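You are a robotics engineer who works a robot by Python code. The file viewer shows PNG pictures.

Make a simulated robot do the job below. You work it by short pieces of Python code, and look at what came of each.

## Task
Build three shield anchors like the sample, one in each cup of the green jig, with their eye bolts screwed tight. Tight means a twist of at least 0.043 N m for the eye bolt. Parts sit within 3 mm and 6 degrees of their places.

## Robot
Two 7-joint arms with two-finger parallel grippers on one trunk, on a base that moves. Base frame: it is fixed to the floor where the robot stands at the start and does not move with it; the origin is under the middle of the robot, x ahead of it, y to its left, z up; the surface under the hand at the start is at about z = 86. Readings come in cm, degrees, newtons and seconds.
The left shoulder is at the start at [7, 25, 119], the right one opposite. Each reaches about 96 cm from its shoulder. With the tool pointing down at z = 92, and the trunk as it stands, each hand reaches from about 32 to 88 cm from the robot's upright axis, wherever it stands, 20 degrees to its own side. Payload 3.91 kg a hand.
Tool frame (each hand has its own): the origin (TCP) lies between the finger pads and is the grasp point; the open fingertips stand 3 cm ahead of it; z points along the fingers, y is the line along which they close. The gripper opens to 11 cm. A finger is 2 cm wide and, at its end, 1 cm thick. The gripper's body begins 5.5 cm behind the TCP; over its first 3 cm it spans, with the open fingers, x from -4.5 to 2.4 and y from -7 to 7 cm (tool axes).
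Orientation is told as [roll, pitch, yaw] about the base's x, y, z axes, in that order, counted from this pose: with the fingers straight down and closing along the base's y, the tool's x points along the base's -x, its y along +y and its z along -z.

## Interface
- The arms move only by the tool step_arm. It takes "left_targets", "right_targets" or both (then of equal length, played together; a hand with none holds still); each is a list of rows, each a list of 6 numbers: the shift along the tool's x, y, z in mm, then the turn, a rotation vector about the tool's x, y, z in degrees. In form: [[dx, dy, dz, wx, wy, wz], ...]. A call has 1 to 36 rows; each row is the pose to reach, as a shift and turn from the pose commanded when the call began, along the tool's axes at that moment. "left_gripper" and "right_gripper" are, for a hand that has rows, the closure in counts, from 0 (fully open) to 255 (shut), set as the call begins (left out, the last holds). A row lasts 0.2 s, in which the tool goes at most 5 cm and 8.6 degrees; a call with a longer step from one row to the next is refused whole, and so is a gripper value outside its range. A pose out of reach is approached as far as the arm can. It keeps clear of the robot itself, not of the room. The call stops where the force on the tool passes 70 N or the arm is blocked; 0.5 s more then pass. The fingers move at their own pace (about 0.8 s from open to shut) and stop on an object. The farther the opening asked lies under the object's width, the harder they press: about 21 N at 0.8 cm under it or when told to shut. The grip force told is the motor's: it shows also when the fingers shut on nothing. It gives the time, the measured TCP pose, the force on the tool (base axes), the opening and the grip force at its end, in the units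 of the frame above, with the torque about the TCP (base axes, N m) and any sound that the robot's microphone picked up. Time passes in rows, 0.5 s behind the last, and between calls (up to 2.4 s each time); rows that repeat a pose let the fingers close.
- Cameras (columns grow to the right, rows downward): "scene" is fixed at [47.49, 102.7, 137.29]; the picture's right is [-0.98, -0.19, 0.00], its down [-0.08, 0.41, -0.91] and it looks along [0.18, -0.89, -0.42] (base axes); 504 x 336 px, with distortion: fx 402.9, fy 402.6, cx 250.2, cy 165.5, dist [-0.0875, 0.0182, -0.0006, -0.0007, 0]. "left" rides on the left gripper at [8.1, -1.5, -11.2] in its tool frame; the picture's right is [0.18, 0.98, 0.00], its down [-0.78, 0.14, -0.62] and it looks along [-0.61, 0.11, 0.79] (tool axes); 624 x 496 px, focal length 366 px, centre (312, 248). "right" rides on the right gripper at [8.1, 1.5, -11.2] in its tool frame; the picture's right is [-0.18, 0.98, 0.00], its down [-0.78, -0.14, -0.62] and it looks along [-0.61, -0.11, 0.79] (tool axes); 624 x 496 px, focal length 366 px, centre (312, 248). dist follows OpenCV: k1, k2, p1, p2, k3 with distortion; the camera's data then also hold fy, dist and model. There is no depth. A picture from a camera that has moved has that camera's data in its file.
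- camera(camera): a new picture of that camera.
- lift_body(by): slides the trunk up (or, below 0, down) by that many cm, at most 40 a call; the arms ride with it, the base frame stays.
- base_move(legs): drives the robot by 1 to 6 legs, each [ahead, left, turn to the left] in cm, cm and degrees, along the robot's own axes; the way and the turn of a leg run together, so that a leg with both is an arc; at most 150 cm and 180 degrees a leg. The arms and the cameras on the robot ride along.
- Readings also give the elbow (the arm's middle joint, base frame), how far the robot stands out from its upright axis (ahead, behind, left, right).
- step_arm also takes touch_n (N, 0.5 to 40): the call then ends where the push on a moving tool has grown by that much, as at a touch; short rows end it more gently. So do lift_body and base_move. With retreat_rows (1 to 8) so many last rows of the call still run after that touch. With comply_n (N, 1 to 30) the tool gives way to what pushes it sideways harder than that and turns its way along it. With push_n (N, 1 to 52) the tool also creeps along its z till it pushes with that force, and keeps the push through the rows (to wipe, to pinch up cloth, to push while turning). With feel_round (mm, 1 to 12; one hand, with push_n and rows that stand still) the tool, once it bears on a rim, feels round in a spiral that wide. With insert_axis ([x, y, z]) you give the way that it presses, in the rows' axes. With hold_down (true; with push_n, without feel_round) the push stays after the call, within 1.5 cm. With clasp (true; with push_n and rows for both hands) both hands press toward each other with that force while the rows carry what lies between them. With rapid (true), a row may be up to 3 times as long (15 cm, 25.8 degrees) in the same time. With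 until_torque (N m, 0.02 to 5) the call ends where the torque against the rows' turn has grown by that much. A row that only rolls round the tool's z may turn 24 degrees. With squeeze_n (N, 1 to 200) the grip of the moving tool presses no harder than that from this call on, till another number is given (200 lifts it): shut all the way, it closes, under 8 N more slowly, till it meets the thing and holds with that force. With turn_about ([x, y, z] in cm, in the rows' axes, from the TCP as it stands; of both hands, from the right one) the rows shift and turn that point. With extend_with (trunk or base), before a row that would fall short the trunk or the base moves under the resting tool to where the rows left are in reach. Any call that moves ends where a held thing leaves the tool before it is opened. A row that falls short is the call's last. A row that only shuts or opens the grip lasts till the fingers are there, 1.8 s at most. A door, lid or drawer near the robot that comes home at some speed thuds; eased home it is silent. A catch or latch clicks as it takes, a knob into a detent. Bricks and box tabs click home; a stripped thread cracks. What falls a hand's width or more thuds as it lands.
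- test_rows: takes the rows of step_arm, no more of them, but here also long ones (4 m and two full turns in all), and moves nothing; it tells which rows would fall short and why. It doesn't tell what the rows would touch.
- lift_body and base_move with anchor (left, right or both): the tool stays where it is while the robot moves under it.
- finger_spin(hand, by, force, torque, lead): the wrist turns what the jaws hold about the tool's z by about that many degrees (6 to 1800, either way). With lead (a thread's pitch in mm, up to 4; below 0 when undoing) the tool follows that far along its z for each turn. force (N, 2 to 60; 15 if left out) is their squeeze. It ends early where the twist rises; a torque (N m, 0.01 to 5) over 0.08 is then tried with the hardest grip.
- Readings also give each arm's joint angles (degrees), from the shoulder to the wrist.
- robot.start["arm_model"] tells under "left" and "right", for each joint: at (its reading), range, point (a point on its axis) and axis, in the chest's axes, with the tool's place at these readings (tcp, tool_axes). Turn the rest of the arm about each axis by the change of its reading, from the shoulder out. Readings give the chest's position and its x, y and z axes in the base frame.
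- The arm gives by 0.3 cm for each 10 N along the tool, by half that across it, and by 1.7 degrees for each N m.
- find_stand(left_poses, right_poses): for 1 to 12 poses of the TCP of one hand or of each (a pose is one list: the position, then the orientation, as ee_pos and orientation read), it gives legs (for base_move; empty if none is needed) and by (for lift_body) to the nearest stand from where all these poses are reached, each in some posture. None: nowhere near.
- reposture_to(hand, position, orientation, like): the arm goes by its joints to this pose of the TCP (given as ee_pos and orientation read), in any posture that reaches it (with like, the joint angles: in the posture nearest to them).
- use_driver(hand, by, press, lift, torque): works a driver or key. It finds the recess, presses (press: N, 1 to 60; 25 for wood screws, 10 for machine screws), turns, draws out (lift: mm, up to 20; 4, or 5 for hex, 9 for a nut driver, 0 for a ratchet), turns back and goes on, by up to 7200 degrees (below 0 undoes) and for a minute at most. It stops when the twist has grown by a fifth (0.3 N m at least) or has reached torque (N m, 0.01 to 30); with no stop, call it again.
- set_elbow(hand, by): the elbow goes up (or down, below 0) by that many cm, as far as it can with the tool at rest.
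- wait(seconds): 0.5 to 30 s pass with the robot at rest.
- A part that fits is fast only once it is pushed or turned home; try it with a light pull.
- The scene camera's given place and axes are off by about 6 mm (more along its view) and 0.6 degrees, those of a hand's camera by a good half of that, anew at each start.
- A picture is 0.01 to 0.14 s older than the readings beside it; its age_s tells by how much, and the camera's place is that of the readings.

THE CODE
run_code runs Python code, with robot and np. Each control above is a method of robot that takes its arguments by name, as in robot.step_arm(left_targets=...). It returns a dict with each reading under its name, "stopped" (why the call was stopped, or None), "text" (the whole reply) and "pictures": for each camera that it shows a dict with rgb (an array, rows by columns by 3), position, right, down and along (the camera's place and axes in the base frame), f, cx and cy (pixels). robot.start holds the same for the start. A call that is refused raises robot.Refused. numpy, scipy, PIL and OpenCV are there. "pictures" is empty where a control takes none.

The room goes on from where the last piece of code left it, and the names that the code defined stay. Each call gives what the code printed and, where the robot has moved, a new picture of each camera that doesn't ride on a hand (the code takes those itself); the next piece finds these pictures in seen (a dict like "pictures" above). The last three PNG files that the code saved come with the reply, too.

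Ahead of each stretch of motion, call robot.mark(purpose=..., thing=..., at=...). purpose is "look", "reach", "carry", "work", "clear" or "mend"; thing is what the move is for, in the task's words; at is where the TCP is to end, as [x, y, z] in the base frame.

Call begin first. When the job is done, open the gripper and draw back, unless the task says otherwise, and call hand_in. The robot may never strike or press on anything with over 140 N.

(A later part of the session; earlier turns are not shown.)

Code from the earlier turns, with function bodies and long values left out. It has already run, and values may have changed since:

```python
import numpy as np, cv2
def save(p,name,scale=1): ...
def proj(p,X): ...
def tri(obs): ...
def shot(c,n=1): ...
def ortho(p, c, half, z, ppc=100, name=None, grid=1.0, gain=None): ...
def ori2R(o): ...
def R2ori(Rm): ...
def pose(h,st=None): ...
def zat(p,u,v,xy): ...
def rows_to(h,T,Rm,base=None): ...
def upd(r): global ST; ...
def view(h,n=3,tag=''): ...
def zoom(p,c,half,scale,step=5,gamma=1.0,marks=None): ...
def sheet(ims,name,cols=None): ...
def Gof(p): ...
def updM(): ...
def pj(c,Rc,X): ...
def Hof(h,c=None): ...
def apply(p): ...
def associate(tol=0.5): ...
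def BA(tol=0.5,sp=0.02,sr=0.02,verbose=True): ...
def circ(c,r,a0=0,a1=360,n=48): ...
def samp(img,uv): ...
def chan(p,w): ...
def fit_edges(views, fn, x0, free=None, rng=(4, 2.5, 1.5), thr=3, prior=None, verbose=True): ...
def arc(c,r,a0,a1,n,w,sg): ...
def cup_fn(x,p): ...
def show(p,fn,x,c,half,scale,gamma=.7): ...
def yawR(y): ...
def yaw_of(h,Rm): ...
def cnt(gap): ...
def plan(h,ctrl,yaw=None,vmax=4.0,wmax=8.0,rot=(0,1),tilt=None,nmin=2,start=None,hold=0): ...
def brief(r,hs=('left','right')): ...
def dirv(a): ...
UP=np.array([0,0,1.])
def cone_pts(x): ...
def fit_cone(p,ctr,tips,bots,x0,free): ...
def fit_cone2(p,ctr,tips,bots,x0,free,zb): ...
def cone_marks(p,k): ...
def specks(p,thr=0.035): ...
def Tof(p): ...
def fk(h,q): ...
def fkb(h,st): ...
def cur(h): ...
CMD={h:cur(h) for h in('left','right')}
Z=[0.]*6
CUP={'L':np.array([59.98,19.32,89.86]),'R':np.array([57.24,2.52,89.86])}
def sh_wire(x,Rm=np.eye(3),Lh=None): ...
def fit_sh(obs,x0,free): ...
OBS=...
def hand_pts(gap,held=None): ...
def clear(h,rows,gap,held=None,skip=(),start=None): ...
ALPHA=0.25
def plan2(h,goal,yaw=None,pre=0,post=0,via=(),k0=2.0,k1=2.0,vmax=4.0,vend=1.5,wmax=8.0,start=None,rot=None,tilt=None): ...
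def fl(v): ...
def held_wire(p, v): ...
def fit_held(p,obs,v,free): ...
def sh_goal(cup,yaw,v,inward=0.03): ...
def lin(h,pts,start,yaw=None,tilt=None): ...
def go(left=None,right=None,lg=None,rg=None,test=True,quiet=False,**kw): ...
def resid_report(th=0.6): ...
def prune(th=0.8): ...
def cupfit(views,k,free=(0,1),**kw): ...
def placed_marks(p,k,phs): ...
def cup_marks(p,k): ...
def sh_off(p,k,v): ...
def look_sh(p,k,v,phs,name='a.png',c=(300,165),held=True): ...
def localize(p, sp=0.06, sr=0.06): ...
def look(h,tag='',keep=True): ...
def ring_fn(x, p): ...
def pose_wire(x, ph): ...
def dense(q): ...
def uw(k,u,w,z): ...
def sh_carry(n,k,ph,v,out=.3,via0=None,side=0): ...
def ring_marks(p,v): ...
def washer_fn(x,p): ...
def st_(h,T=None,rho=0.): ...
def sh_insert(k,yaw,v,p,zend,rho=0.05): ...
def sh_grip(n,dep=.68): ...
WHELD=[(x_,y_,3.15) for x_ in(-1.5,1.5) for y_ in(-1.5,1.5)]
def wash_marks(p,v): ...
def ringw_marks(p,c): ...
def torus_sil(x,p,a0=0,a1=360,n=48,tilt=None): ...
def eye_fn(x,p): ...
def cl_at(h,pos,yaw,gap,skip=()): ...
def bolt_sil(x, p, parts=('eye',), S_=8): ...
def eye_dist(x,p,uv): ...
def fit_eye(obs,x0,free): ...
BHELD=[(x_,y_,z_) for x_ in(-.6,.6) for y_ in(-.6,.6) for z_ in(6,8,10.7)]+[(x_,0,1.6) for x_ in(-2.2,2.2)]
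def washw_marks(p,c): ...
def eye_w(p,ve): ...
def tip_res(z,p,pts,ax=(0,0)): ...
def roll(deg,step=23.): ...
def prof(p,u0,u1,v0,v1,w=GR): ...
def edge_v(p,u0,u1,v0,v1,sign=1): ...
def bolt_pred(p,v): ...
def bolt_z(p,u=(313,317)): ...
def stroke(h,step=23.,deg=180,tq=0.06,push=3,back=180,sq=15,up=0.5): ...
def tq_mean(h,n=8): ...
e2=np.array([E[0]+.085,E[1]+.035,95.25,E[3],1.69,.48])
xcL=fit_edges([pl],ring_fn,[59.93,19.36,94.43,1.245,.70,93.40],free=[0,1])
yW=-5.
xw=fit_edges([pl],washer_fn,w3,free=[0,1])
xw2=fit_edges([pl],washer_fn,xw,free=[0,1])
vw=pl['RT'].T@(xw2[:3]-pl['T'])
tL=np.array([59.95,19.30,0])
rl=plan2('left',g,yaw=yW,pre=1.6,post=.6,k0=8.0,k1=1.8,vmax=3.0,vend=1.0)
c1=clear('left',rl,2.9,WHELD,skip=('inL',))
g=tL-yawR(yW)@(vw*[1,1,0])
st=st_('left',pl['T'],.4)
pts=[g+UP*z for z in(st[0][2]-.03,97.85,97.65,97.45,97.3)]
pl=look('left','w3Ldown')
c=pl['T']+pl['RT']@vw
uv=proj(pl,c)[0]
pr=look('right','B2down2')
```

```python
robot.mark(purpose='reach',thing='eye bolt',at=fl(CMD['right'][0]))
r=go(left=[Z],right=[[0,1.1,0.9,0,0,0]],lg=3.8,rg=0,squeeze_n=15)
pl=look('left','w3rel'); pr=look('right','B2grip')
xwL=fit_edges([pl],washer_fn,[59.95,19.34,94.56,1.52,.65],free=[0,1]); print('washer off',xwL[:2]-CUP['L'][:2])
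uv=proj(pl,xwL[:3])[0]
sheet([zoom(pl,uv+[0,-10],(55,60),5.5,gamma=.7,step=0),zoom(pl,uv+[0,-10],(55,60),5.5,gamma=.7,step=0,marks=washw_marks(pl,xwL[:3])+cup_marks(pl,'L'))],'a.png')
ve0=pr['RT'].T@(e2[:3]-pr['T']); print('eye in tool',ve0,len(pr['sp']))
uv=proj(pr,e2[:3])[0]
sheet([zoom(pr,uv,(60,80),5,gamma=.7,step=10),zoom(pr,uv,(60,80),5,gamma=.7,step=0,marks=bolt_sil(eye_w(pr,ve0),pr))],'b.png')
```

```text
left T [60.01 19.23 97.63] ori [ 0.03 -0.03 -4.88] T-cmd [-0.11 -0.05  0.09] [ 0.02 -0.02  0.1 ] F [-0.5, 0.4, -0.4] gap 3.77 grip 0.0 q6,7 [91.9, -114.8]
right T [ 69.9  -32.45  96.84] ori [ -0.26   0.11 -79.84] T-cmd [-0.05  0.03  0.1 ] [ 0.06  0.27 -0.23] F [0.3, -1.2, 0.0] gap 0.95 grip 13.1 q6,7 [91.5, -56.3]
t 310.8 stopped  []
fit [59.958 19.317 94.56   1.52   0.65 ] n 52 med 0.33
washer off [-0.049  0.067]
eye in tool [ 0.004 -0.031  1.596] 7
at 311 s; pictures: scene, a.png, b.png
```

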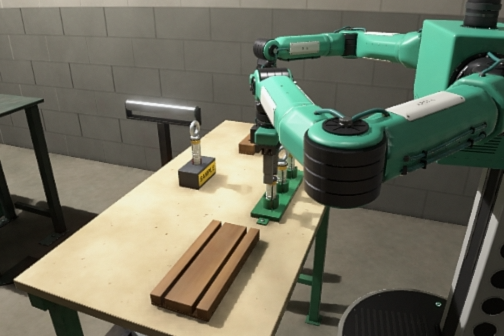

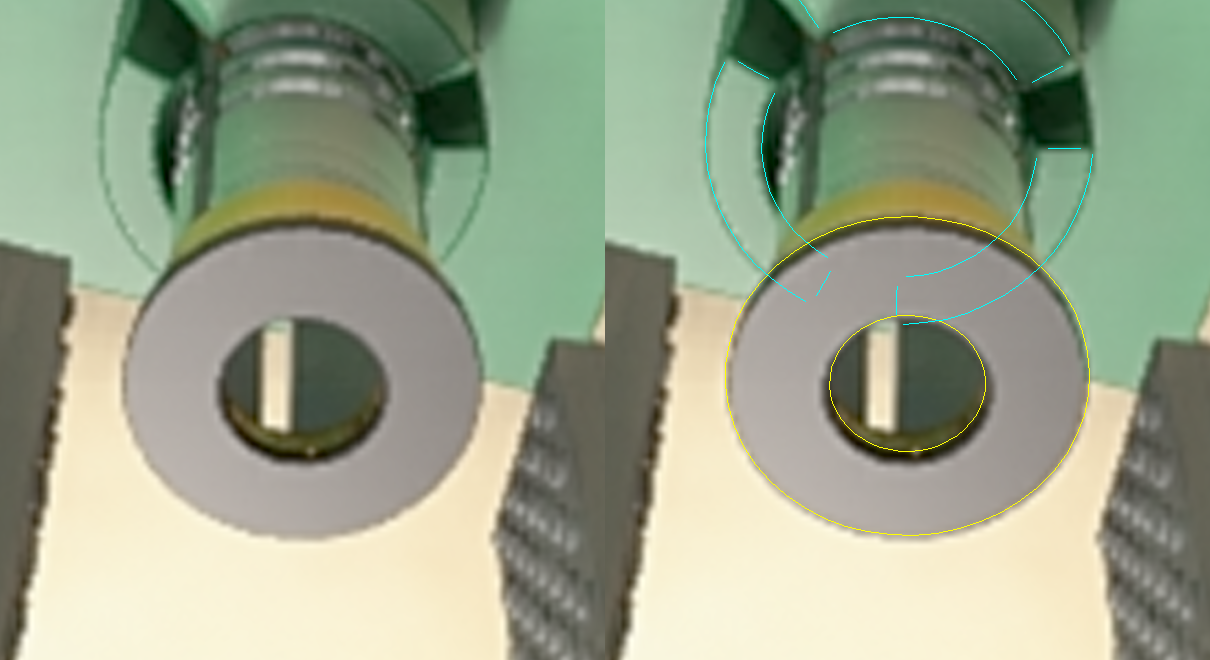

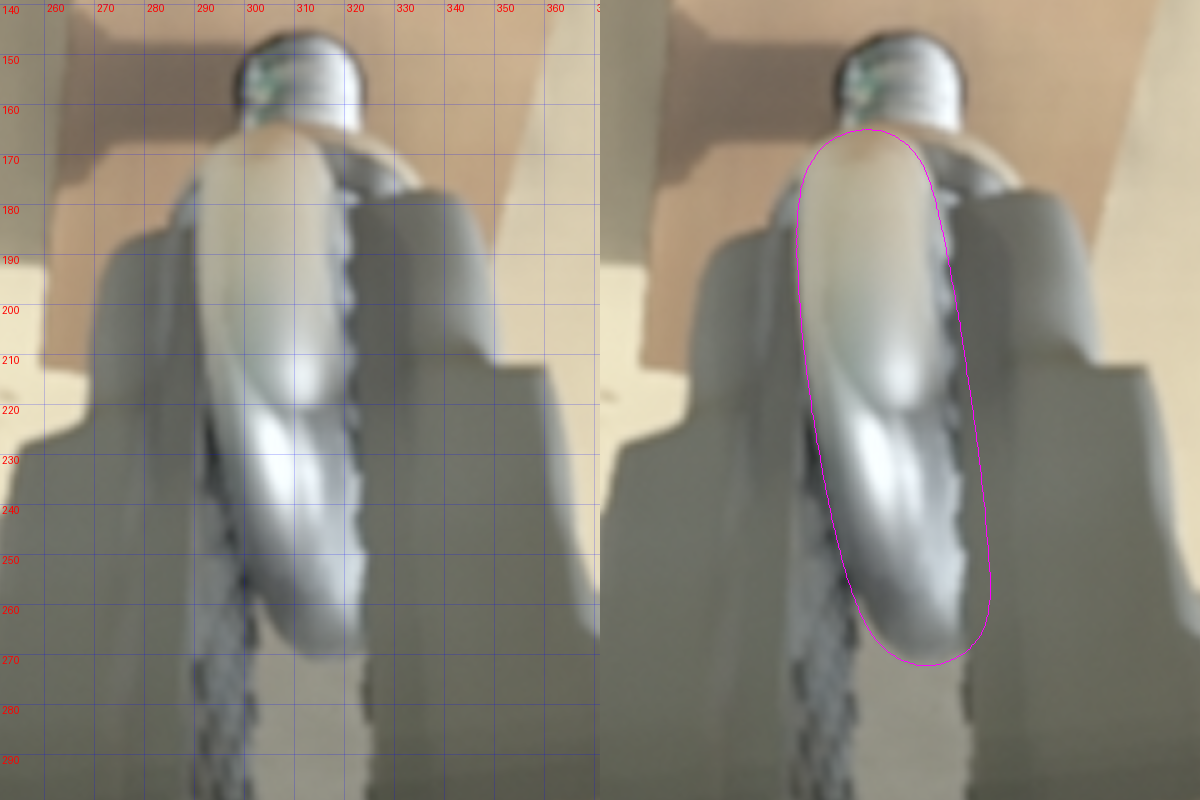

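```python
ve=np.array([0.03,-0.02,1.60]); vt=np.array([-0.02,-0.035,10.43])
for k in [k for k in OBS if k.startswith('bolt3')]: OBS.pop(k)
OBS['inL']=(*CUP['L'][:2],1.75,94.7)
hole=np.array([59.94,19.32,94.62]); y5=55.
gb=hole+UP*.35-yawR(y5)@vt
rr=plan2('right',gb,yaw=y5,pre=3.6,post=.5,k0=6,k1=1.5,via=[(69,0,106.5),(68.5,15.5,106.5)],vend=1.0); print(len(rr),np.round(plan2.pts,1).tolist())
clear('right',rr,.94,BHELD,skip=('brack','inL'))
gl=np.array([44,43,105.])
rl=plan2('left',gl,yaw=5,pre=1.2,post=0,k0=2.5,k1=0); print(len(rl),np.round(plan2.pts,1).tolist())
clear('left',rl,3.8,skip=('inL',)); clear('left',rl,3.8)
n=len(rr); print(robot.test_rows(right_targets=rr,left_targets=rl+[rl[-1]]*(n-len(rl)))['text'])
# the later turn at depth
t0,Rs=CMD['right']; ex=[rr[-1]]
for yy in(55,-5,-65,-125,-185,-245):
    ex+=lin('right',[[60.0,19.25,98.6]],CMD['right'],yy)
print(robot.test_rows(right_targets=ex,left_targets=[rl[-1]]*len(ex))['text'])
```

```text
22 [[69.9, -32.5, 97.8], [69.9, -32.5, 98.8], [69.9, -32.5, 100.6], [69.9, -31.1, 103.0], [69.8, -27.7, 104.7], [69.7, -24.2, 105.5], [69.6, -20.8, 105.9], [69.5, -17.6, 106.2], [69.4, -14.5, 106.3], [69.3, -11.4, 106.4], [69.2, -8.4, 106.5], [69.2, -5.5, 106.5], [69.1, -2.5, 106.5], [69.0, 0.5, 106.5], [68.8, 3.5, 106.5], [68.5, 6.6, 106.5], [68.0, 9.8, 106.6], [66.9, 13.1, 106.7], [64.7, 16.0, 106.9], [62.1, 18.1, 106.9], [60.2, 19.2, 106.5], [59.9, 19.3, 105.4]]
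right clear [('cupL', 4.8), ('inM', 4.9), ('cupM', 7.5)]
10 [[60.0, 19.4, 99.1], [58.8, 21.2, 100.3], [57.0, 23.9, 101.2], [54.9, 26.9, 102.0], [52.8, 30.0, 102.7], [50.7, 33.1, 103.3], [48.7, 36.1, 103.9], [46.6, 39.1, 104.4], [45.0, 41.5, 104.8], [44.0, 43.0, 105.0]]
left clear [('inM', 2.4), ('cupL', 5.0), ('cupM', 6.2)]
left clear [('inL', 0.3), ('inM', 2.4), ('cupL', 5.0)]
every row is in reach
every row is in reach
at 311 s; pictures: scene
```

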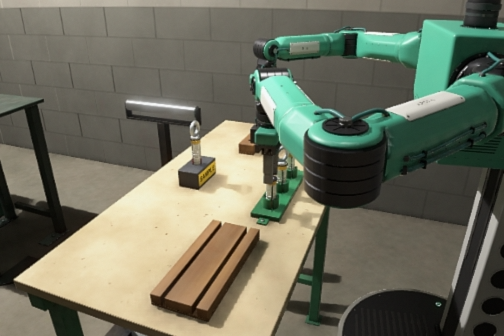

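```python
robot.mark(purpose='carry',thing='eye bolt',at=fl(gb))
r=go(left=rl,right=rr)
pr=look('right','B2L')
tip=pr['T']+pr['RT']@vt; print('tip',tip,'hole',hole,len(pr['sp']))
uv=proj(pr,hole)[0]
sheet([zoom(pr,uv+[0,15],(42,55),8,gamma=.7,step=10),zoom(pr,uv+[0,15],(42,55),8,gamma=.7,step=0,marks=washw_marks(pr,xwL[:3])+[proj(pr,circ(tip,.5)),proj(pr,circ(tip+UP*.15,.6))]+cup_marks(pr,'L'))],'b.png')
save(pr,'c.png',1.5)
```

```text
left T [ 43.92  43.01 104.97] ori [-0.14  0.32  4.65] T-cmd [-0.08  0.01 -0.03] [-0.16  0.31 -0.35] F [0.4, 0.9, -0.8] gap 3.77 grip 0.1 q6,7 [98.9, -135.1]
right T [ 59.66  19.25 105.51] ori [ 0.33  0.07 54.53] T-cmd [-0.24 -0.07  0.11] [ 0.13  0.31 -0.47] F [-0.2, 0.2, -1.4] gap 0.94 grip 13.6 q6,7 [97.4, -146.4]
t 316.4 stopped  []
tip [59.744 19.325 95.16 ] hole [59.94 19.32 94.62] 10
at 316 s; pictures: scene, b.png, c.png
```

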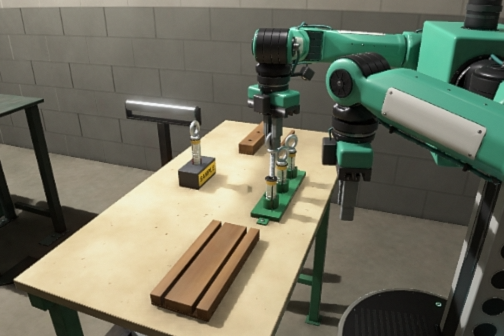

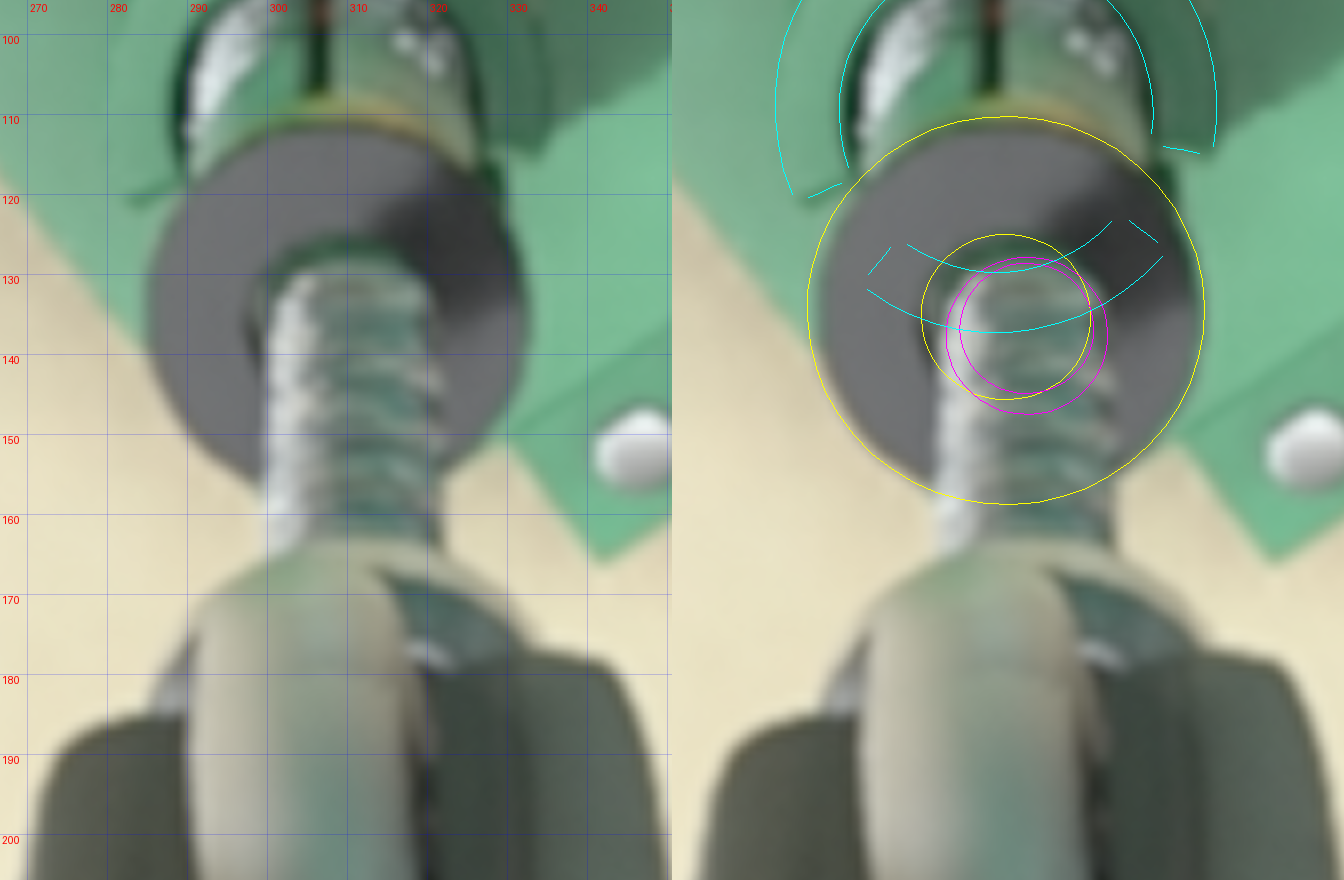

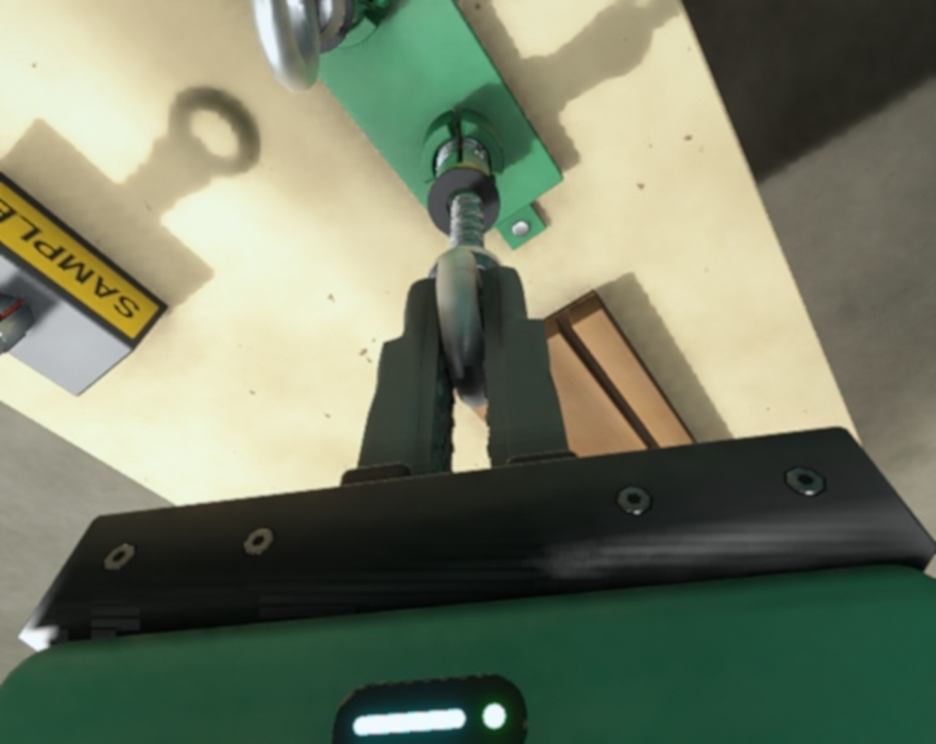

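```python
vt=np.array([-0.02,-0.07,10.43])
st=st_('right',pr['T'],.45); R5=yawR(y5); off=R5@(vt*[1,1,0])
cupL=np.array([*CUP['L'][:2],0]); h0=np.array([59.925,19.33,0])
zs=[105.35,105.2,104.95,104.65,104.3,103.8,103.3,102.8,102.3,101.8,101.3,100.8,100.35,99.95,99.6,99.3,99.1]
pts=[(h0+(cupL-h0)*np.clip((104.0-z)/3,0,1))-off+UP*z for z in zs]
robot.mark(purpose='carry',thing='eye bolt',at=fl(pts[-1]))
r=go(right=lin('right',pts,st,y5),touch_n=3)
pr=look('right','B2Lin')
tip=pr['T']+pr['RT']@vt; print('tip',tip,'cup',CUP['L'],len(pr['sp']))
uv=proj(pr,hole)[0]
sheet([zoom(pr,uv+[0,0],(50,70),6,gamma=.7,step=10),zoom(pr,uv+[0,0],(50,70),6,gamma=.7,step=0,marks=washw_marks(pr,[*CUP['L'][:2],94.62])+bolt_sil(eye_w(pr,ve),pr)+cup_marks(pr,'L'))],'b.png')
```

```text
right T [60.14 19.18 99.62] ori [ 0.23  0.11 54.79] T-cmd [ 0.16 -0.1   0.59] [ 0.04  0.25 -0.21] F [-0.9, -0.3, 0.1] gap 0.94 grip 13.5 q6,7 [93.2, -147.1]
t 320.2 stopped stopped in row 17 (right hand): the force on the tool changed by as much as was asked; the []
tip [60.142 19.208 89.189] cup [60.007 19.251 89.835] 10
at 320 s; pictures: scene, b.png
```

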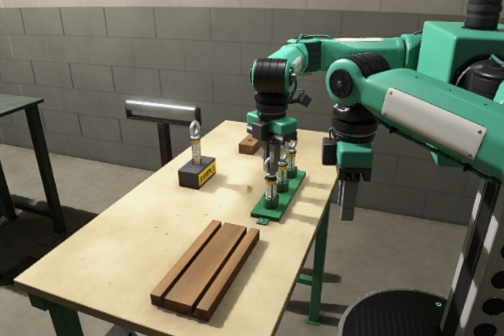

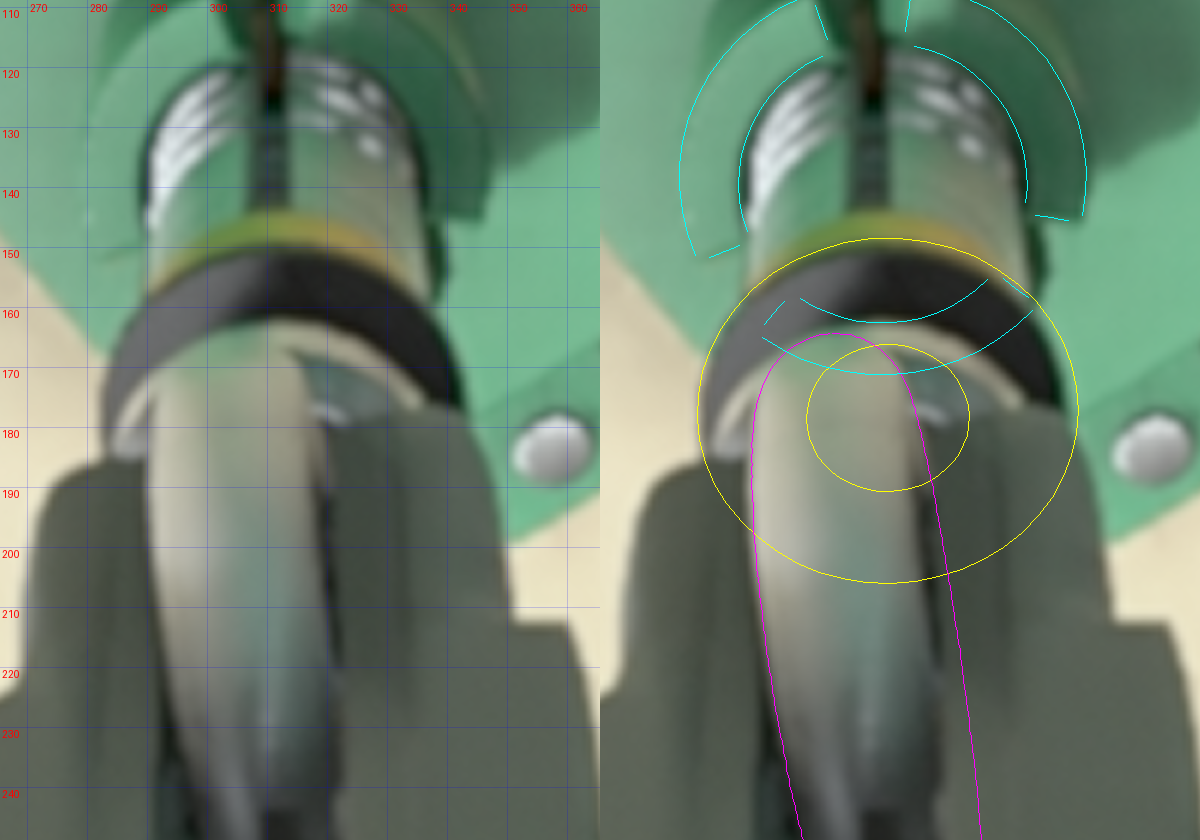

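```python
d=CMD['right'][1].T@np.array([-.11,.06,0])*10
rows=[[float(d[0]),float(d[1]),0,0,0,a[5]] for a in roll(305)]
robot.mark(purpose='work',thing='eye bolt',at=fl([*CUP['L'][:2],99.45]))
r=go(right=rows,push_n=4,until_torque=.06)
pr=look('right','B2roll'); print(pr['T'],yaw_of('right',pr['RT']),r['right_ft_torque'],len(pr['sp']))
bolt_z(pr)
sheet([zoom(pr,(310,205),(60,95),4.5,gamma=.7,step=10),zoom(pr,(310,205),(60,95),4.5,gamma=.7,step=0,marks=washw_marks(pr,[*CUP['L'][:2],94.62])+bolt_sil(eye_w(pr,ve),pr)+cup_marks(pr,'L'))],'b.png')
clear('right',roll(-180),5.3,skip=('inL','cupL'),start=(np.array([*CUP['L'][:2],98.6]),CMD['right'][1]))
```

```text
right T [59.95 19.25 99.54] ori [ -0.09  -0.1  109.33] T-cmd [ 0.04 -0.07 -0.07] [ 0.11 -0.08 -0.64] F [-0.8, 0.4, 3.0] gap 0.94 grip 13.4 q6,7 [95.0, 158.5]
t 323.7 stopped  []
[59.992 19.224 99.458] -250.4693334289134 [-0.04, 0.07, 0.0] 16
   edges [270.8 162.9] eye in tool [0.01 1.62] eye z 97.84
right clear [('inM', 1.5), ('cupM', 6.3), ('inR', 7.9)]
at 324 s; pictures: scene, b.png
```

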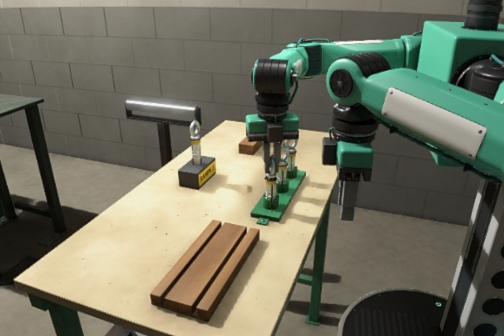

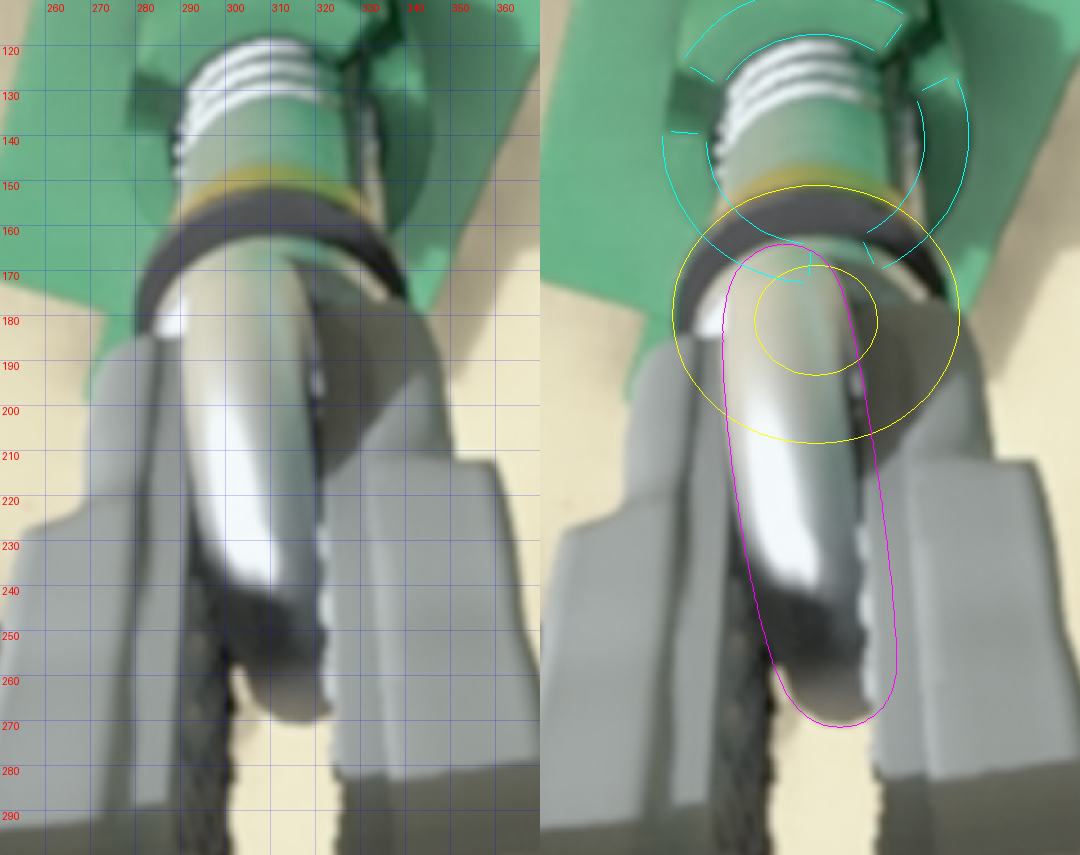

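```python
for i in range(5):
    r,pr=stroke('right'); z=bolt_z(pr)
    if r['stopped'] or abs(z-(97.84-.0875*(i+1)))>.14 or np.linalg.norm(pr['T'][:2]-CUP['L'][:2])>.22: print('break',i); break
sheet([zoom(pr,(310,205),(60,95),4.5,gamma=.7,step=10),zoom(pr,(310,205),(60,95),4.5,gamma=.7,step=0,marks=washw_marks(pr,[*CUP['L'][:2],94.62])+cup_marks(pr,'L'))],'b.png')
```

```text
stroke 2.5 4.2 T [60.04 19.25 99.29] yaw -250.1 F [-0.2, 0.7, 0.4] tq [0.04, 0.03, -0.02] gap 5.37 0.92 q7 158.0
   edges [274.  165.5] eye in tool [-0.07  1.5 ] eye z 97.78
stroke 2.7 4.2 T [60.03 19.3  99.14] yaw -250.4 F [-0.8, -1.5, 3.7] tq [-0.12, 0.11, -0.02] gap 5.3 0.94 q7 158.3
   edges [275.1 166.4] eye in tool [-0.1   1.47] eye z 97.67
stroke 2.7 4.4 T [60.1  19.31 99.06] yaw -250.5 F [-0.3, -1.7, 0.9] tq [-0.11, 0.01, -0.02] gap 5.26 0.93 q7 158.2
   edges [275.1 166.3] eye in tool [-0.09  1.46] eye z 97.6
stroke 2.7 4.5 T [60.08 19.32 98.93] yaw -250.7 F [-0.3, 0.2, 2.6] tq [0.0, 0.01, 0.02] gap 5.34 0.94 q7 158.4
   edges [275.1 166.1] eye in tool [-0.07  1.44] eye z 97.49
stroke 2.5 4.2 T [60.09 19.27 98.8 ] yaw -250.3 F [-1.2, -0.1, 3.1] tq [-0.02, 0.0, -0.01] gap 5.32 0.93 q7 158.0
   edges [275.3 166.1] eye in tool [-0.05  1.41] eye z 97.39
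at 358 s; pictures: scene, b.png
```

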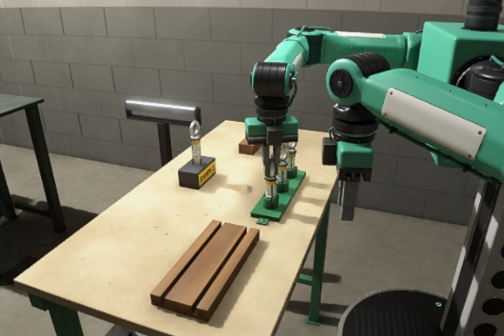

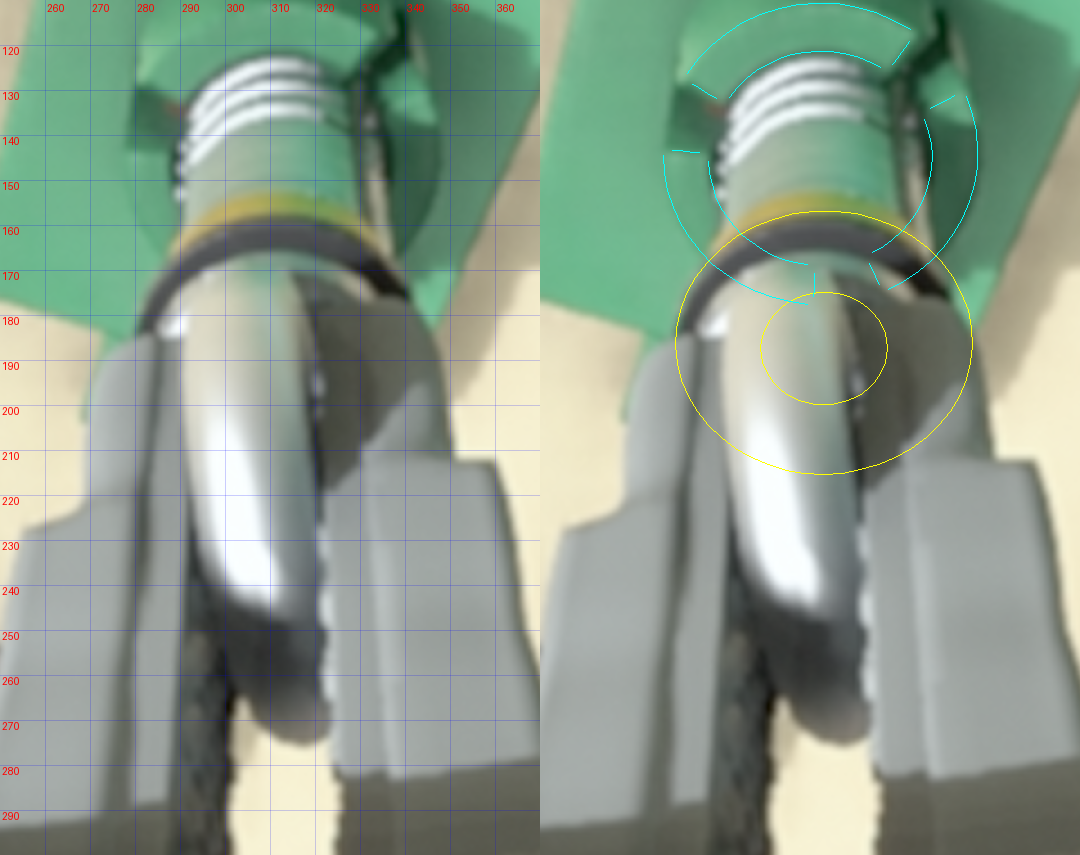

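```python
for i in range(2):
    r,pr=stroke('right',step=10)
    if r['stopped']: print(r['stopped']); break
    z=bolt_z(pr)
sheet([zoom(pr,(310,205),(60,95),4.5,gamma=.7,step=10),zoom(pr,(310,205),(60,95),4.5,gamma=.7,step=0,marks=washw_marks(pr,[*CUP['L'][:2],94.62])+cup_marks(pr,'L'))],'b.png')
```

```text
stroke 2.5 6.1 T [60.07 19.31 98.69] yaw -250.6 F [-0.5, 0.6, 2.9] tq [0.08, 0.05, 0.03] gap 5.35 0.95 q7 158.3
   edges [276.5 166.9] eye in tool [-0.06  1.36] eye z 97.33
  CMD reset
t 373.2 stopped stopped in row 7 (right hand): the torque grew by the amount asked; the commanded pose is  []
stroke 2.5 3.8 T [60.16 19.37 98.66] yaw -119.4 F [0.2, 0.1, 0.6] tq [-0.02, -0.02, 0.0] gap 5.34 0.94 q7 26.9
stopped in row 7 (right hand): the torque grew by the amount asked; the commanded pose is now the measured one
at 373 s; pictures: scene, b.png
```

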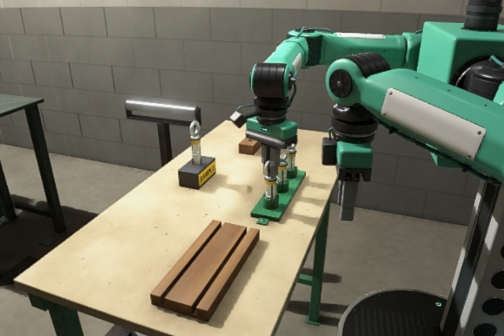

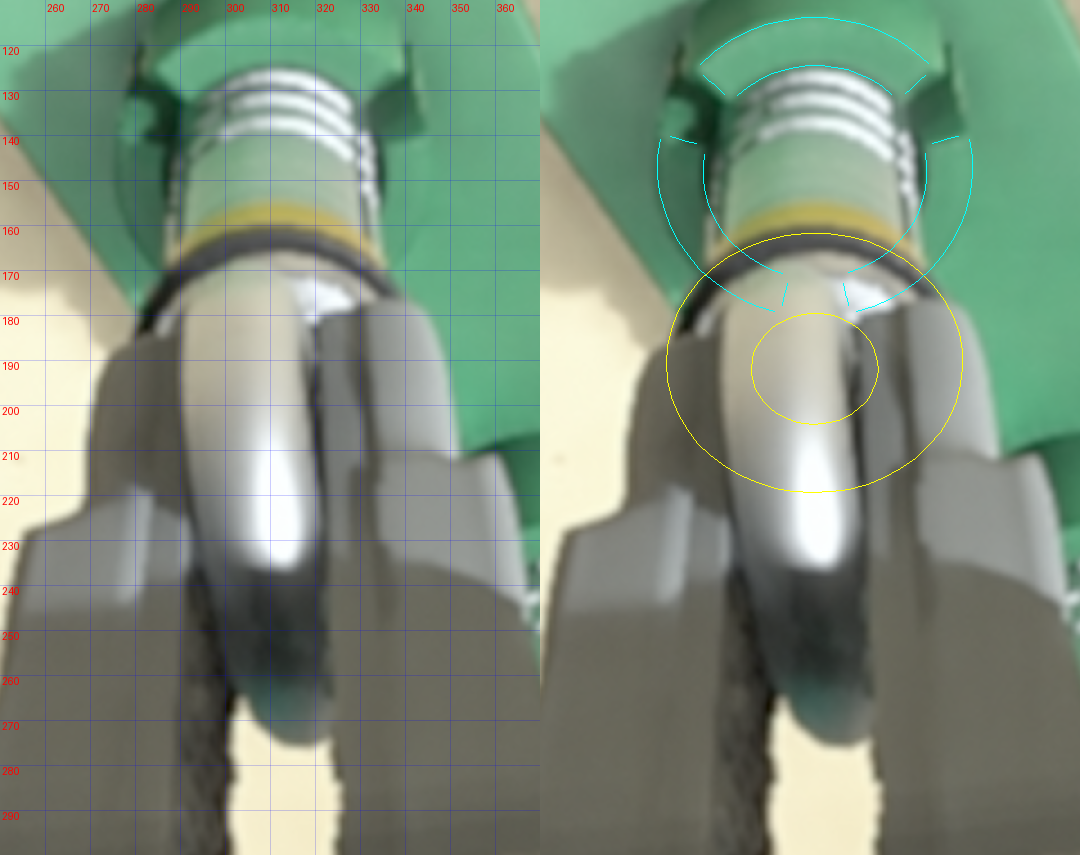

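```python
d=CMD['right'][1].T@np.array([-.07,-.06,0])*10
rows=[[float(d[0]),float(d[1]),0,0,0,a[5]] for a in roll(19.5,1.5)]
robot.mark(purpose='work',thing='eye bolt',at=fl(CMD['right'][0]))
r=go(right=rows,until_torque=.11)
print(r['right_ft_torque'],r['right_orientation'])
```

```text
CMD reset
right T [60.1  19.28 98.65] ori [  -0.37   -0.71 -129.02] T-cmd [ 0.06 -0.02 -0.01] [0.12 0.36 9.86] F [-0.1, -0.3, -0.3] gap 0.94 grip 14.3 q6,7 [88.5, 36.5]
t 376.0 stopped stopped in row 8 (right hand): the torque grew by the amount asked; the commanded pose is  []
[-0.02, -0.01, 0.06] [-0.4, -0.8, -129.0]
at 376 s; pictures: scene
```

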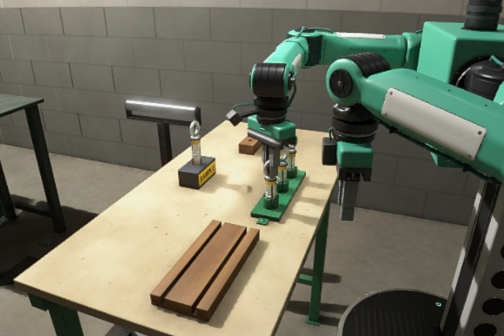

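```python
m=tq_mean('right',3)
```

```text
tz [0.04, 0.06, 0.07] mean 0.057
at 378 s; pictures: scene
```

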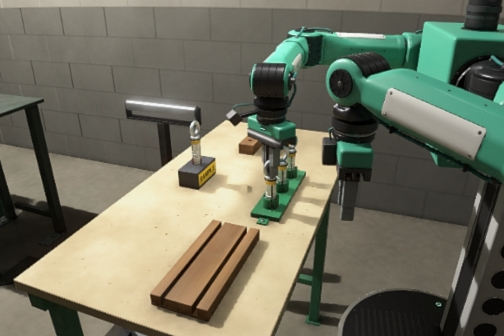

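```python
robot.mark(purpose='work',thing='eye bolt',at=fl(CMD['right'][0]))
r=go(right=roll(1.5,.5),until_torque=.06)
print(r['right_ft_torque'],r['right_orientation'])
m=tq_mean('right',2)
```

```text
right T [60.06 19.29 98.65] ori [  -0.36   -0.45 -129.2 ] T-cmd [-0.04  0.01 -0.  ] [ 0.21 -0.17  1.32] F [-0.4, 1.0, 0.0] gap 0.94 grip 14.1 q6,7 [88.4, 36.7]
t 378.5 stopped stopped in row 3 (right hand): the torque grew by the amount asked; the commanded pose is  []
[0.05, 0.02, 0.04] [-0.4, -0.4, -129.1]
tz [0.09, 0.09] mean 0.09
at 379 s; pictures: scene
```

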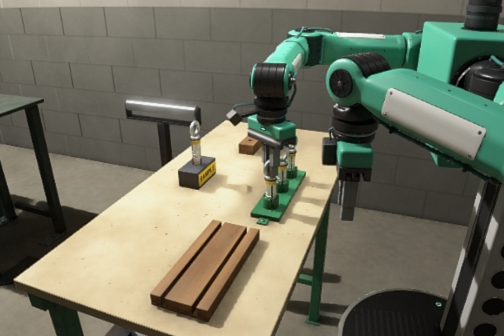

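```python
robot.mark(purpose='clear',thing='eye bolt',at=fl(CMD['right'][0]))
r=go(right=[Z],rg=5.0)
pr=look('right','B2rel'); pl=look('left','restL')
save(pr,'a.png',1.5); save(pl,'b.png',1.5)
OBS['inL']=(*CUP['L'][:2],2.25,99.6)
```

```text
right T [60.12 19.3  98.69] ori [  -0.39   -0.55 -129.13] T-cmd [0.03 0.02 0.04] [ 0.13 -0.05  1.23] F [0.5, -0.5, 0.5] gap 4.95 grip 0.1 q6,7 [88.4, 36.6]
t 380.0 stopped  []
at 380 s; pictures: scene, a.png, b.png
```

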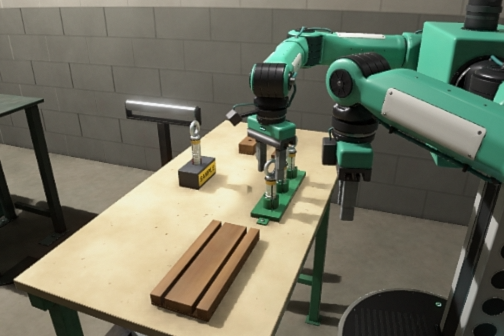

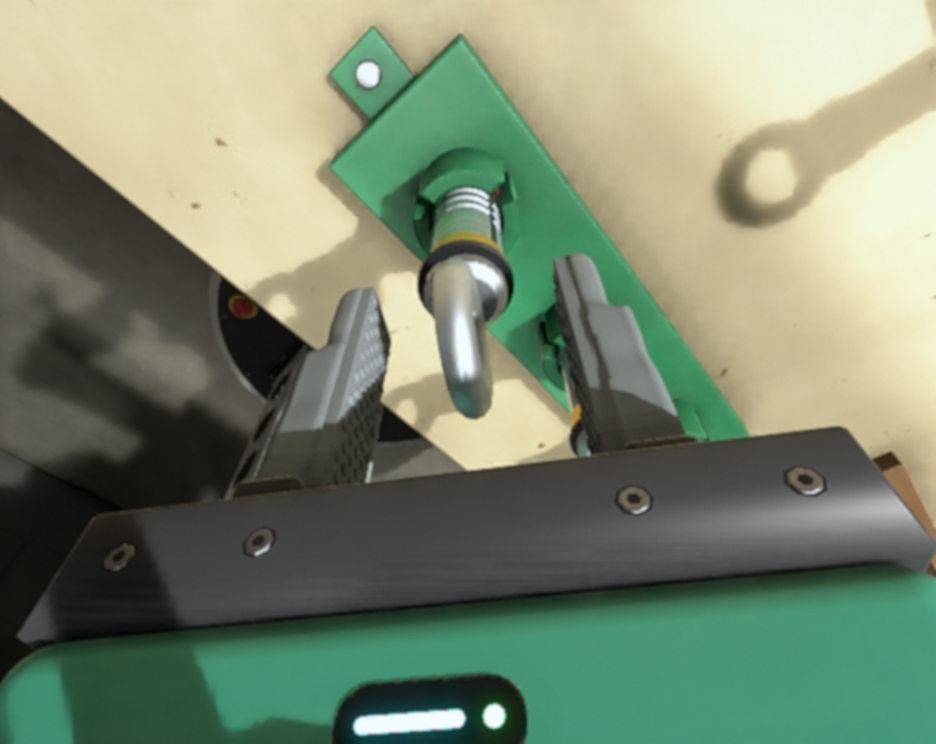

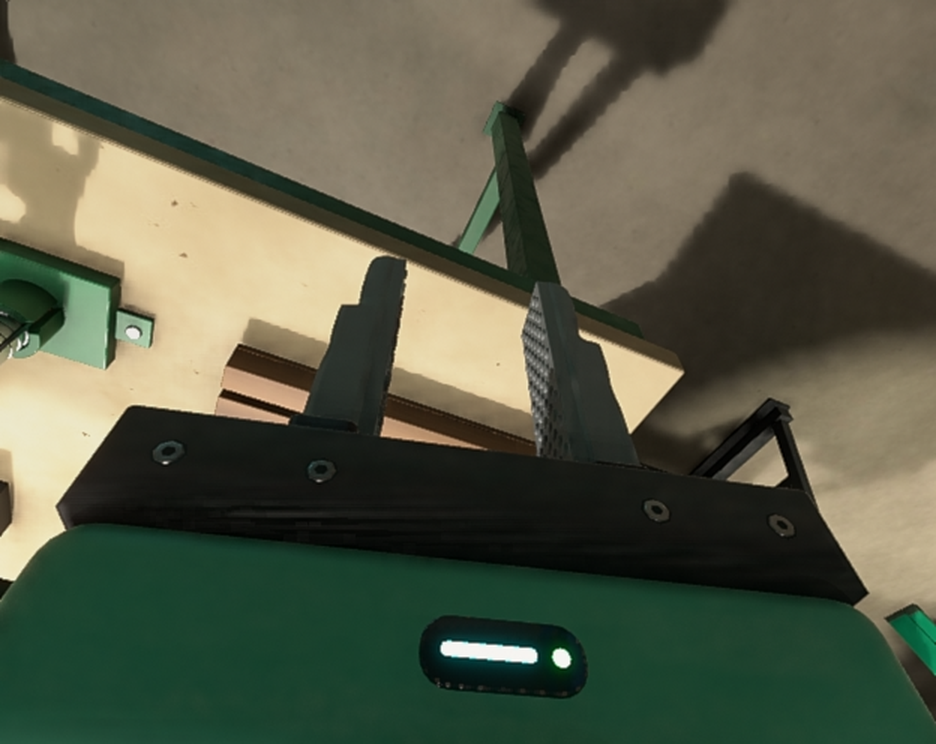

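```python
from matplotlib.path import Path as _P
```

```text
Traceback (most recent call last):
  File "code138", line 1, in <module>
    from matplotlib.path import Path as _P
ModuleNotFoundError: No module named 'matplotlib'
at 380 s; pictures: none, as the robot has not moved
```

```python
mask=np.zeros((496,624),np.uint8)
for poly in ([(340,290),(378,285),(392,345),(372,490),(225,500),(290,355)],[(552,255),(592,252),(635,305),(690,445),(585,460)],[(0,640),(90,515),(850,425),(936,540),(936,744),(0,744)]):
    cv2.fillPoly(mask,[np.round(np.array(poly)/1.5).astype(np.int32)],1)
Lc={k:pr['RT'].T@(pr[k]-(pr['T'] if k=='position' else 0)) for k in('position','right','down','along')}
P3=np.vstack([circ([*CUP[k][:2],z],r_,n=9) for k in'RML' for z,r_ in((89,2),(92,1.3),(94.5,1.6),(97.3,2.2),(99.6,.5))])
res=[]
for x in range(42,54,2):
  for y in range(-10,16,2):
    for z in(106,109,112):
      for yw in range(-70,11,10):
        Rm=yawR(yw); q=dict(position=np.array([x,y,z])+Rm@Lc['position'],right=Rm@Lc['right'],down=Rm@Lc['down'],along=Rm@Lc['along'],f=pr['f'],cx=pr['cx'],cy=pr['cy'])
        uv=proj(q,P3)
        if uv.min()<3 or uv[:,0].max()>620 or uv[:,1].max()>490: continue
        occ=mask[uv[:,1].astype(int),uv[:,0].astype(int)].mean()
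        res.append((round(float(occ),2),x,y,z,yw))
res.sort(key=lambda a:(a[0]>0.02,a[1],a[4])); print(res[:30])
```

```text
[(0.01, 46, 4, 112, -20), (0.02, 46, 2, 112, -10), (0.01, 48, 10, 112, -50), (0.01, 48, 8, 109, -40), (0.01, 48, 8, 112, -40), (0.0, 48, 6, 112, -30), (0.01, 48, 4, 112, -20), (0.01, 48, 2, 112, -10), (0.01, 50, 12, 112, -60), (0.02, 50, 10, 109, -50), (0.01, 50, 10, 112, -50), (0.01, 50, 8, 109, -40), (0.01, 50, 8, 112, -40), (0.0, 50, 6, 112, -30), (0.0, 50, 4, 112, -20), (0.01, 50, 2, 112, -10), (0.01, 50, 4, 112, -10), (0.02, 50, 2, 112, 0), (0.01, 52, 8, 109, -40), (0.0, 52, 8, 112, -40), (0.0, 52, 4, 112, -30), (0.0, 52, 6, 109, -30), (0.0, 52, 6, 112, -30), (0.0, 52, 4, 112, -20), (0.01, 52, 6, 112, -20), (0.0, 52, 2, 112, -10), (0.01, 52, 4, 109, -10), (0.01, 52, 4, 112, -10), (0.01, 52, 0, 112, 0), (0.01, 52, 2, 109, 0)]
at 380 s; pictures: none, as the robot has not moved
```

```python
gf=np.array([48,6,112.])
rr=plan2('right',gf,yaw=-30,pre=5.0,post=0,k0=4.0,k1=0); print(len(rr),np.round(plan2.pts,1).tolist())
c=clear('right',rr,5.0,skip=('inL',)); assert c>1.3
robot.mark(purpose='clear',thing='shield anchors',at=fl(gf))
r=go(right=rr)
pr=look('right','final'); print(len(pr['sp']))
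save(pr,'a.png',1.5)
ims=[];ims2=[]
for k in 'RML':
    c0=CUP[k][:2]; uv=proj(pr,[*c0,94.5])[0]
    mk=[(proj(pr,circ([*c0,z],r_)),(255,255,0,255)) for z,r_ in((89.85,1.97),(93.42,1.245),(94.68,1.5))]+[(proj(pr,[[*c0,87.4],[*c0,99.5]]),(255,0,255,255))]
    ims.append(zoom(pr,uv,(40,55),5,gamma=.75,step=0)); ims2.append(zoom(pr,uv,(40,55),5,gamma=.75,step=0,marks=mk))
sheet(ims+ims2,'b.png',cols=3)
ps=shot('scene',8)
sheet([zoom(ps,(245,172),(72,58),8,gamma=.8,step=0)],'c.png')
```

```text
16 [[60.1, 19.3, 100.1], [60.1, 19.3, 101.6], [60.1, 19.3, 103.8], [59.4, 18.6, 105.5], [58.5, 17.6, 106.6], [57.6, 16.6, 107.3], [56.7, 15.6, 108.0], [55.9, 14.6, 108.5], [55.0, 13.7, 109.0], [54.1, 12.7, 109.5], [53.2, 11.7, 109.9], [52.3, 10.7, 110.3], [51.4, 9.7, 110.7], [50.3, 8.6, 111.1], [49.2, 7.3, 111.6], [48.0, 6.0, 112.0]]
right clear [('inM', 4.1), ('cupL', 6.1), ('cupM', 7.5)]
right T [ 48.1    5.81 111.95] ori [  0.65  -0.15 -28.88] T-cmd [ 0.1  -0.19 -0.05] [ 0.49 -0.46  1.12] F [0.4, -0.5, -0.3] gap 4.95 grip 0.0 q6,7 [98.7, -44.9]
t 383.7 stopped  []
18
at 384 s; pictures: scene, a.png, b.png, c.png
```

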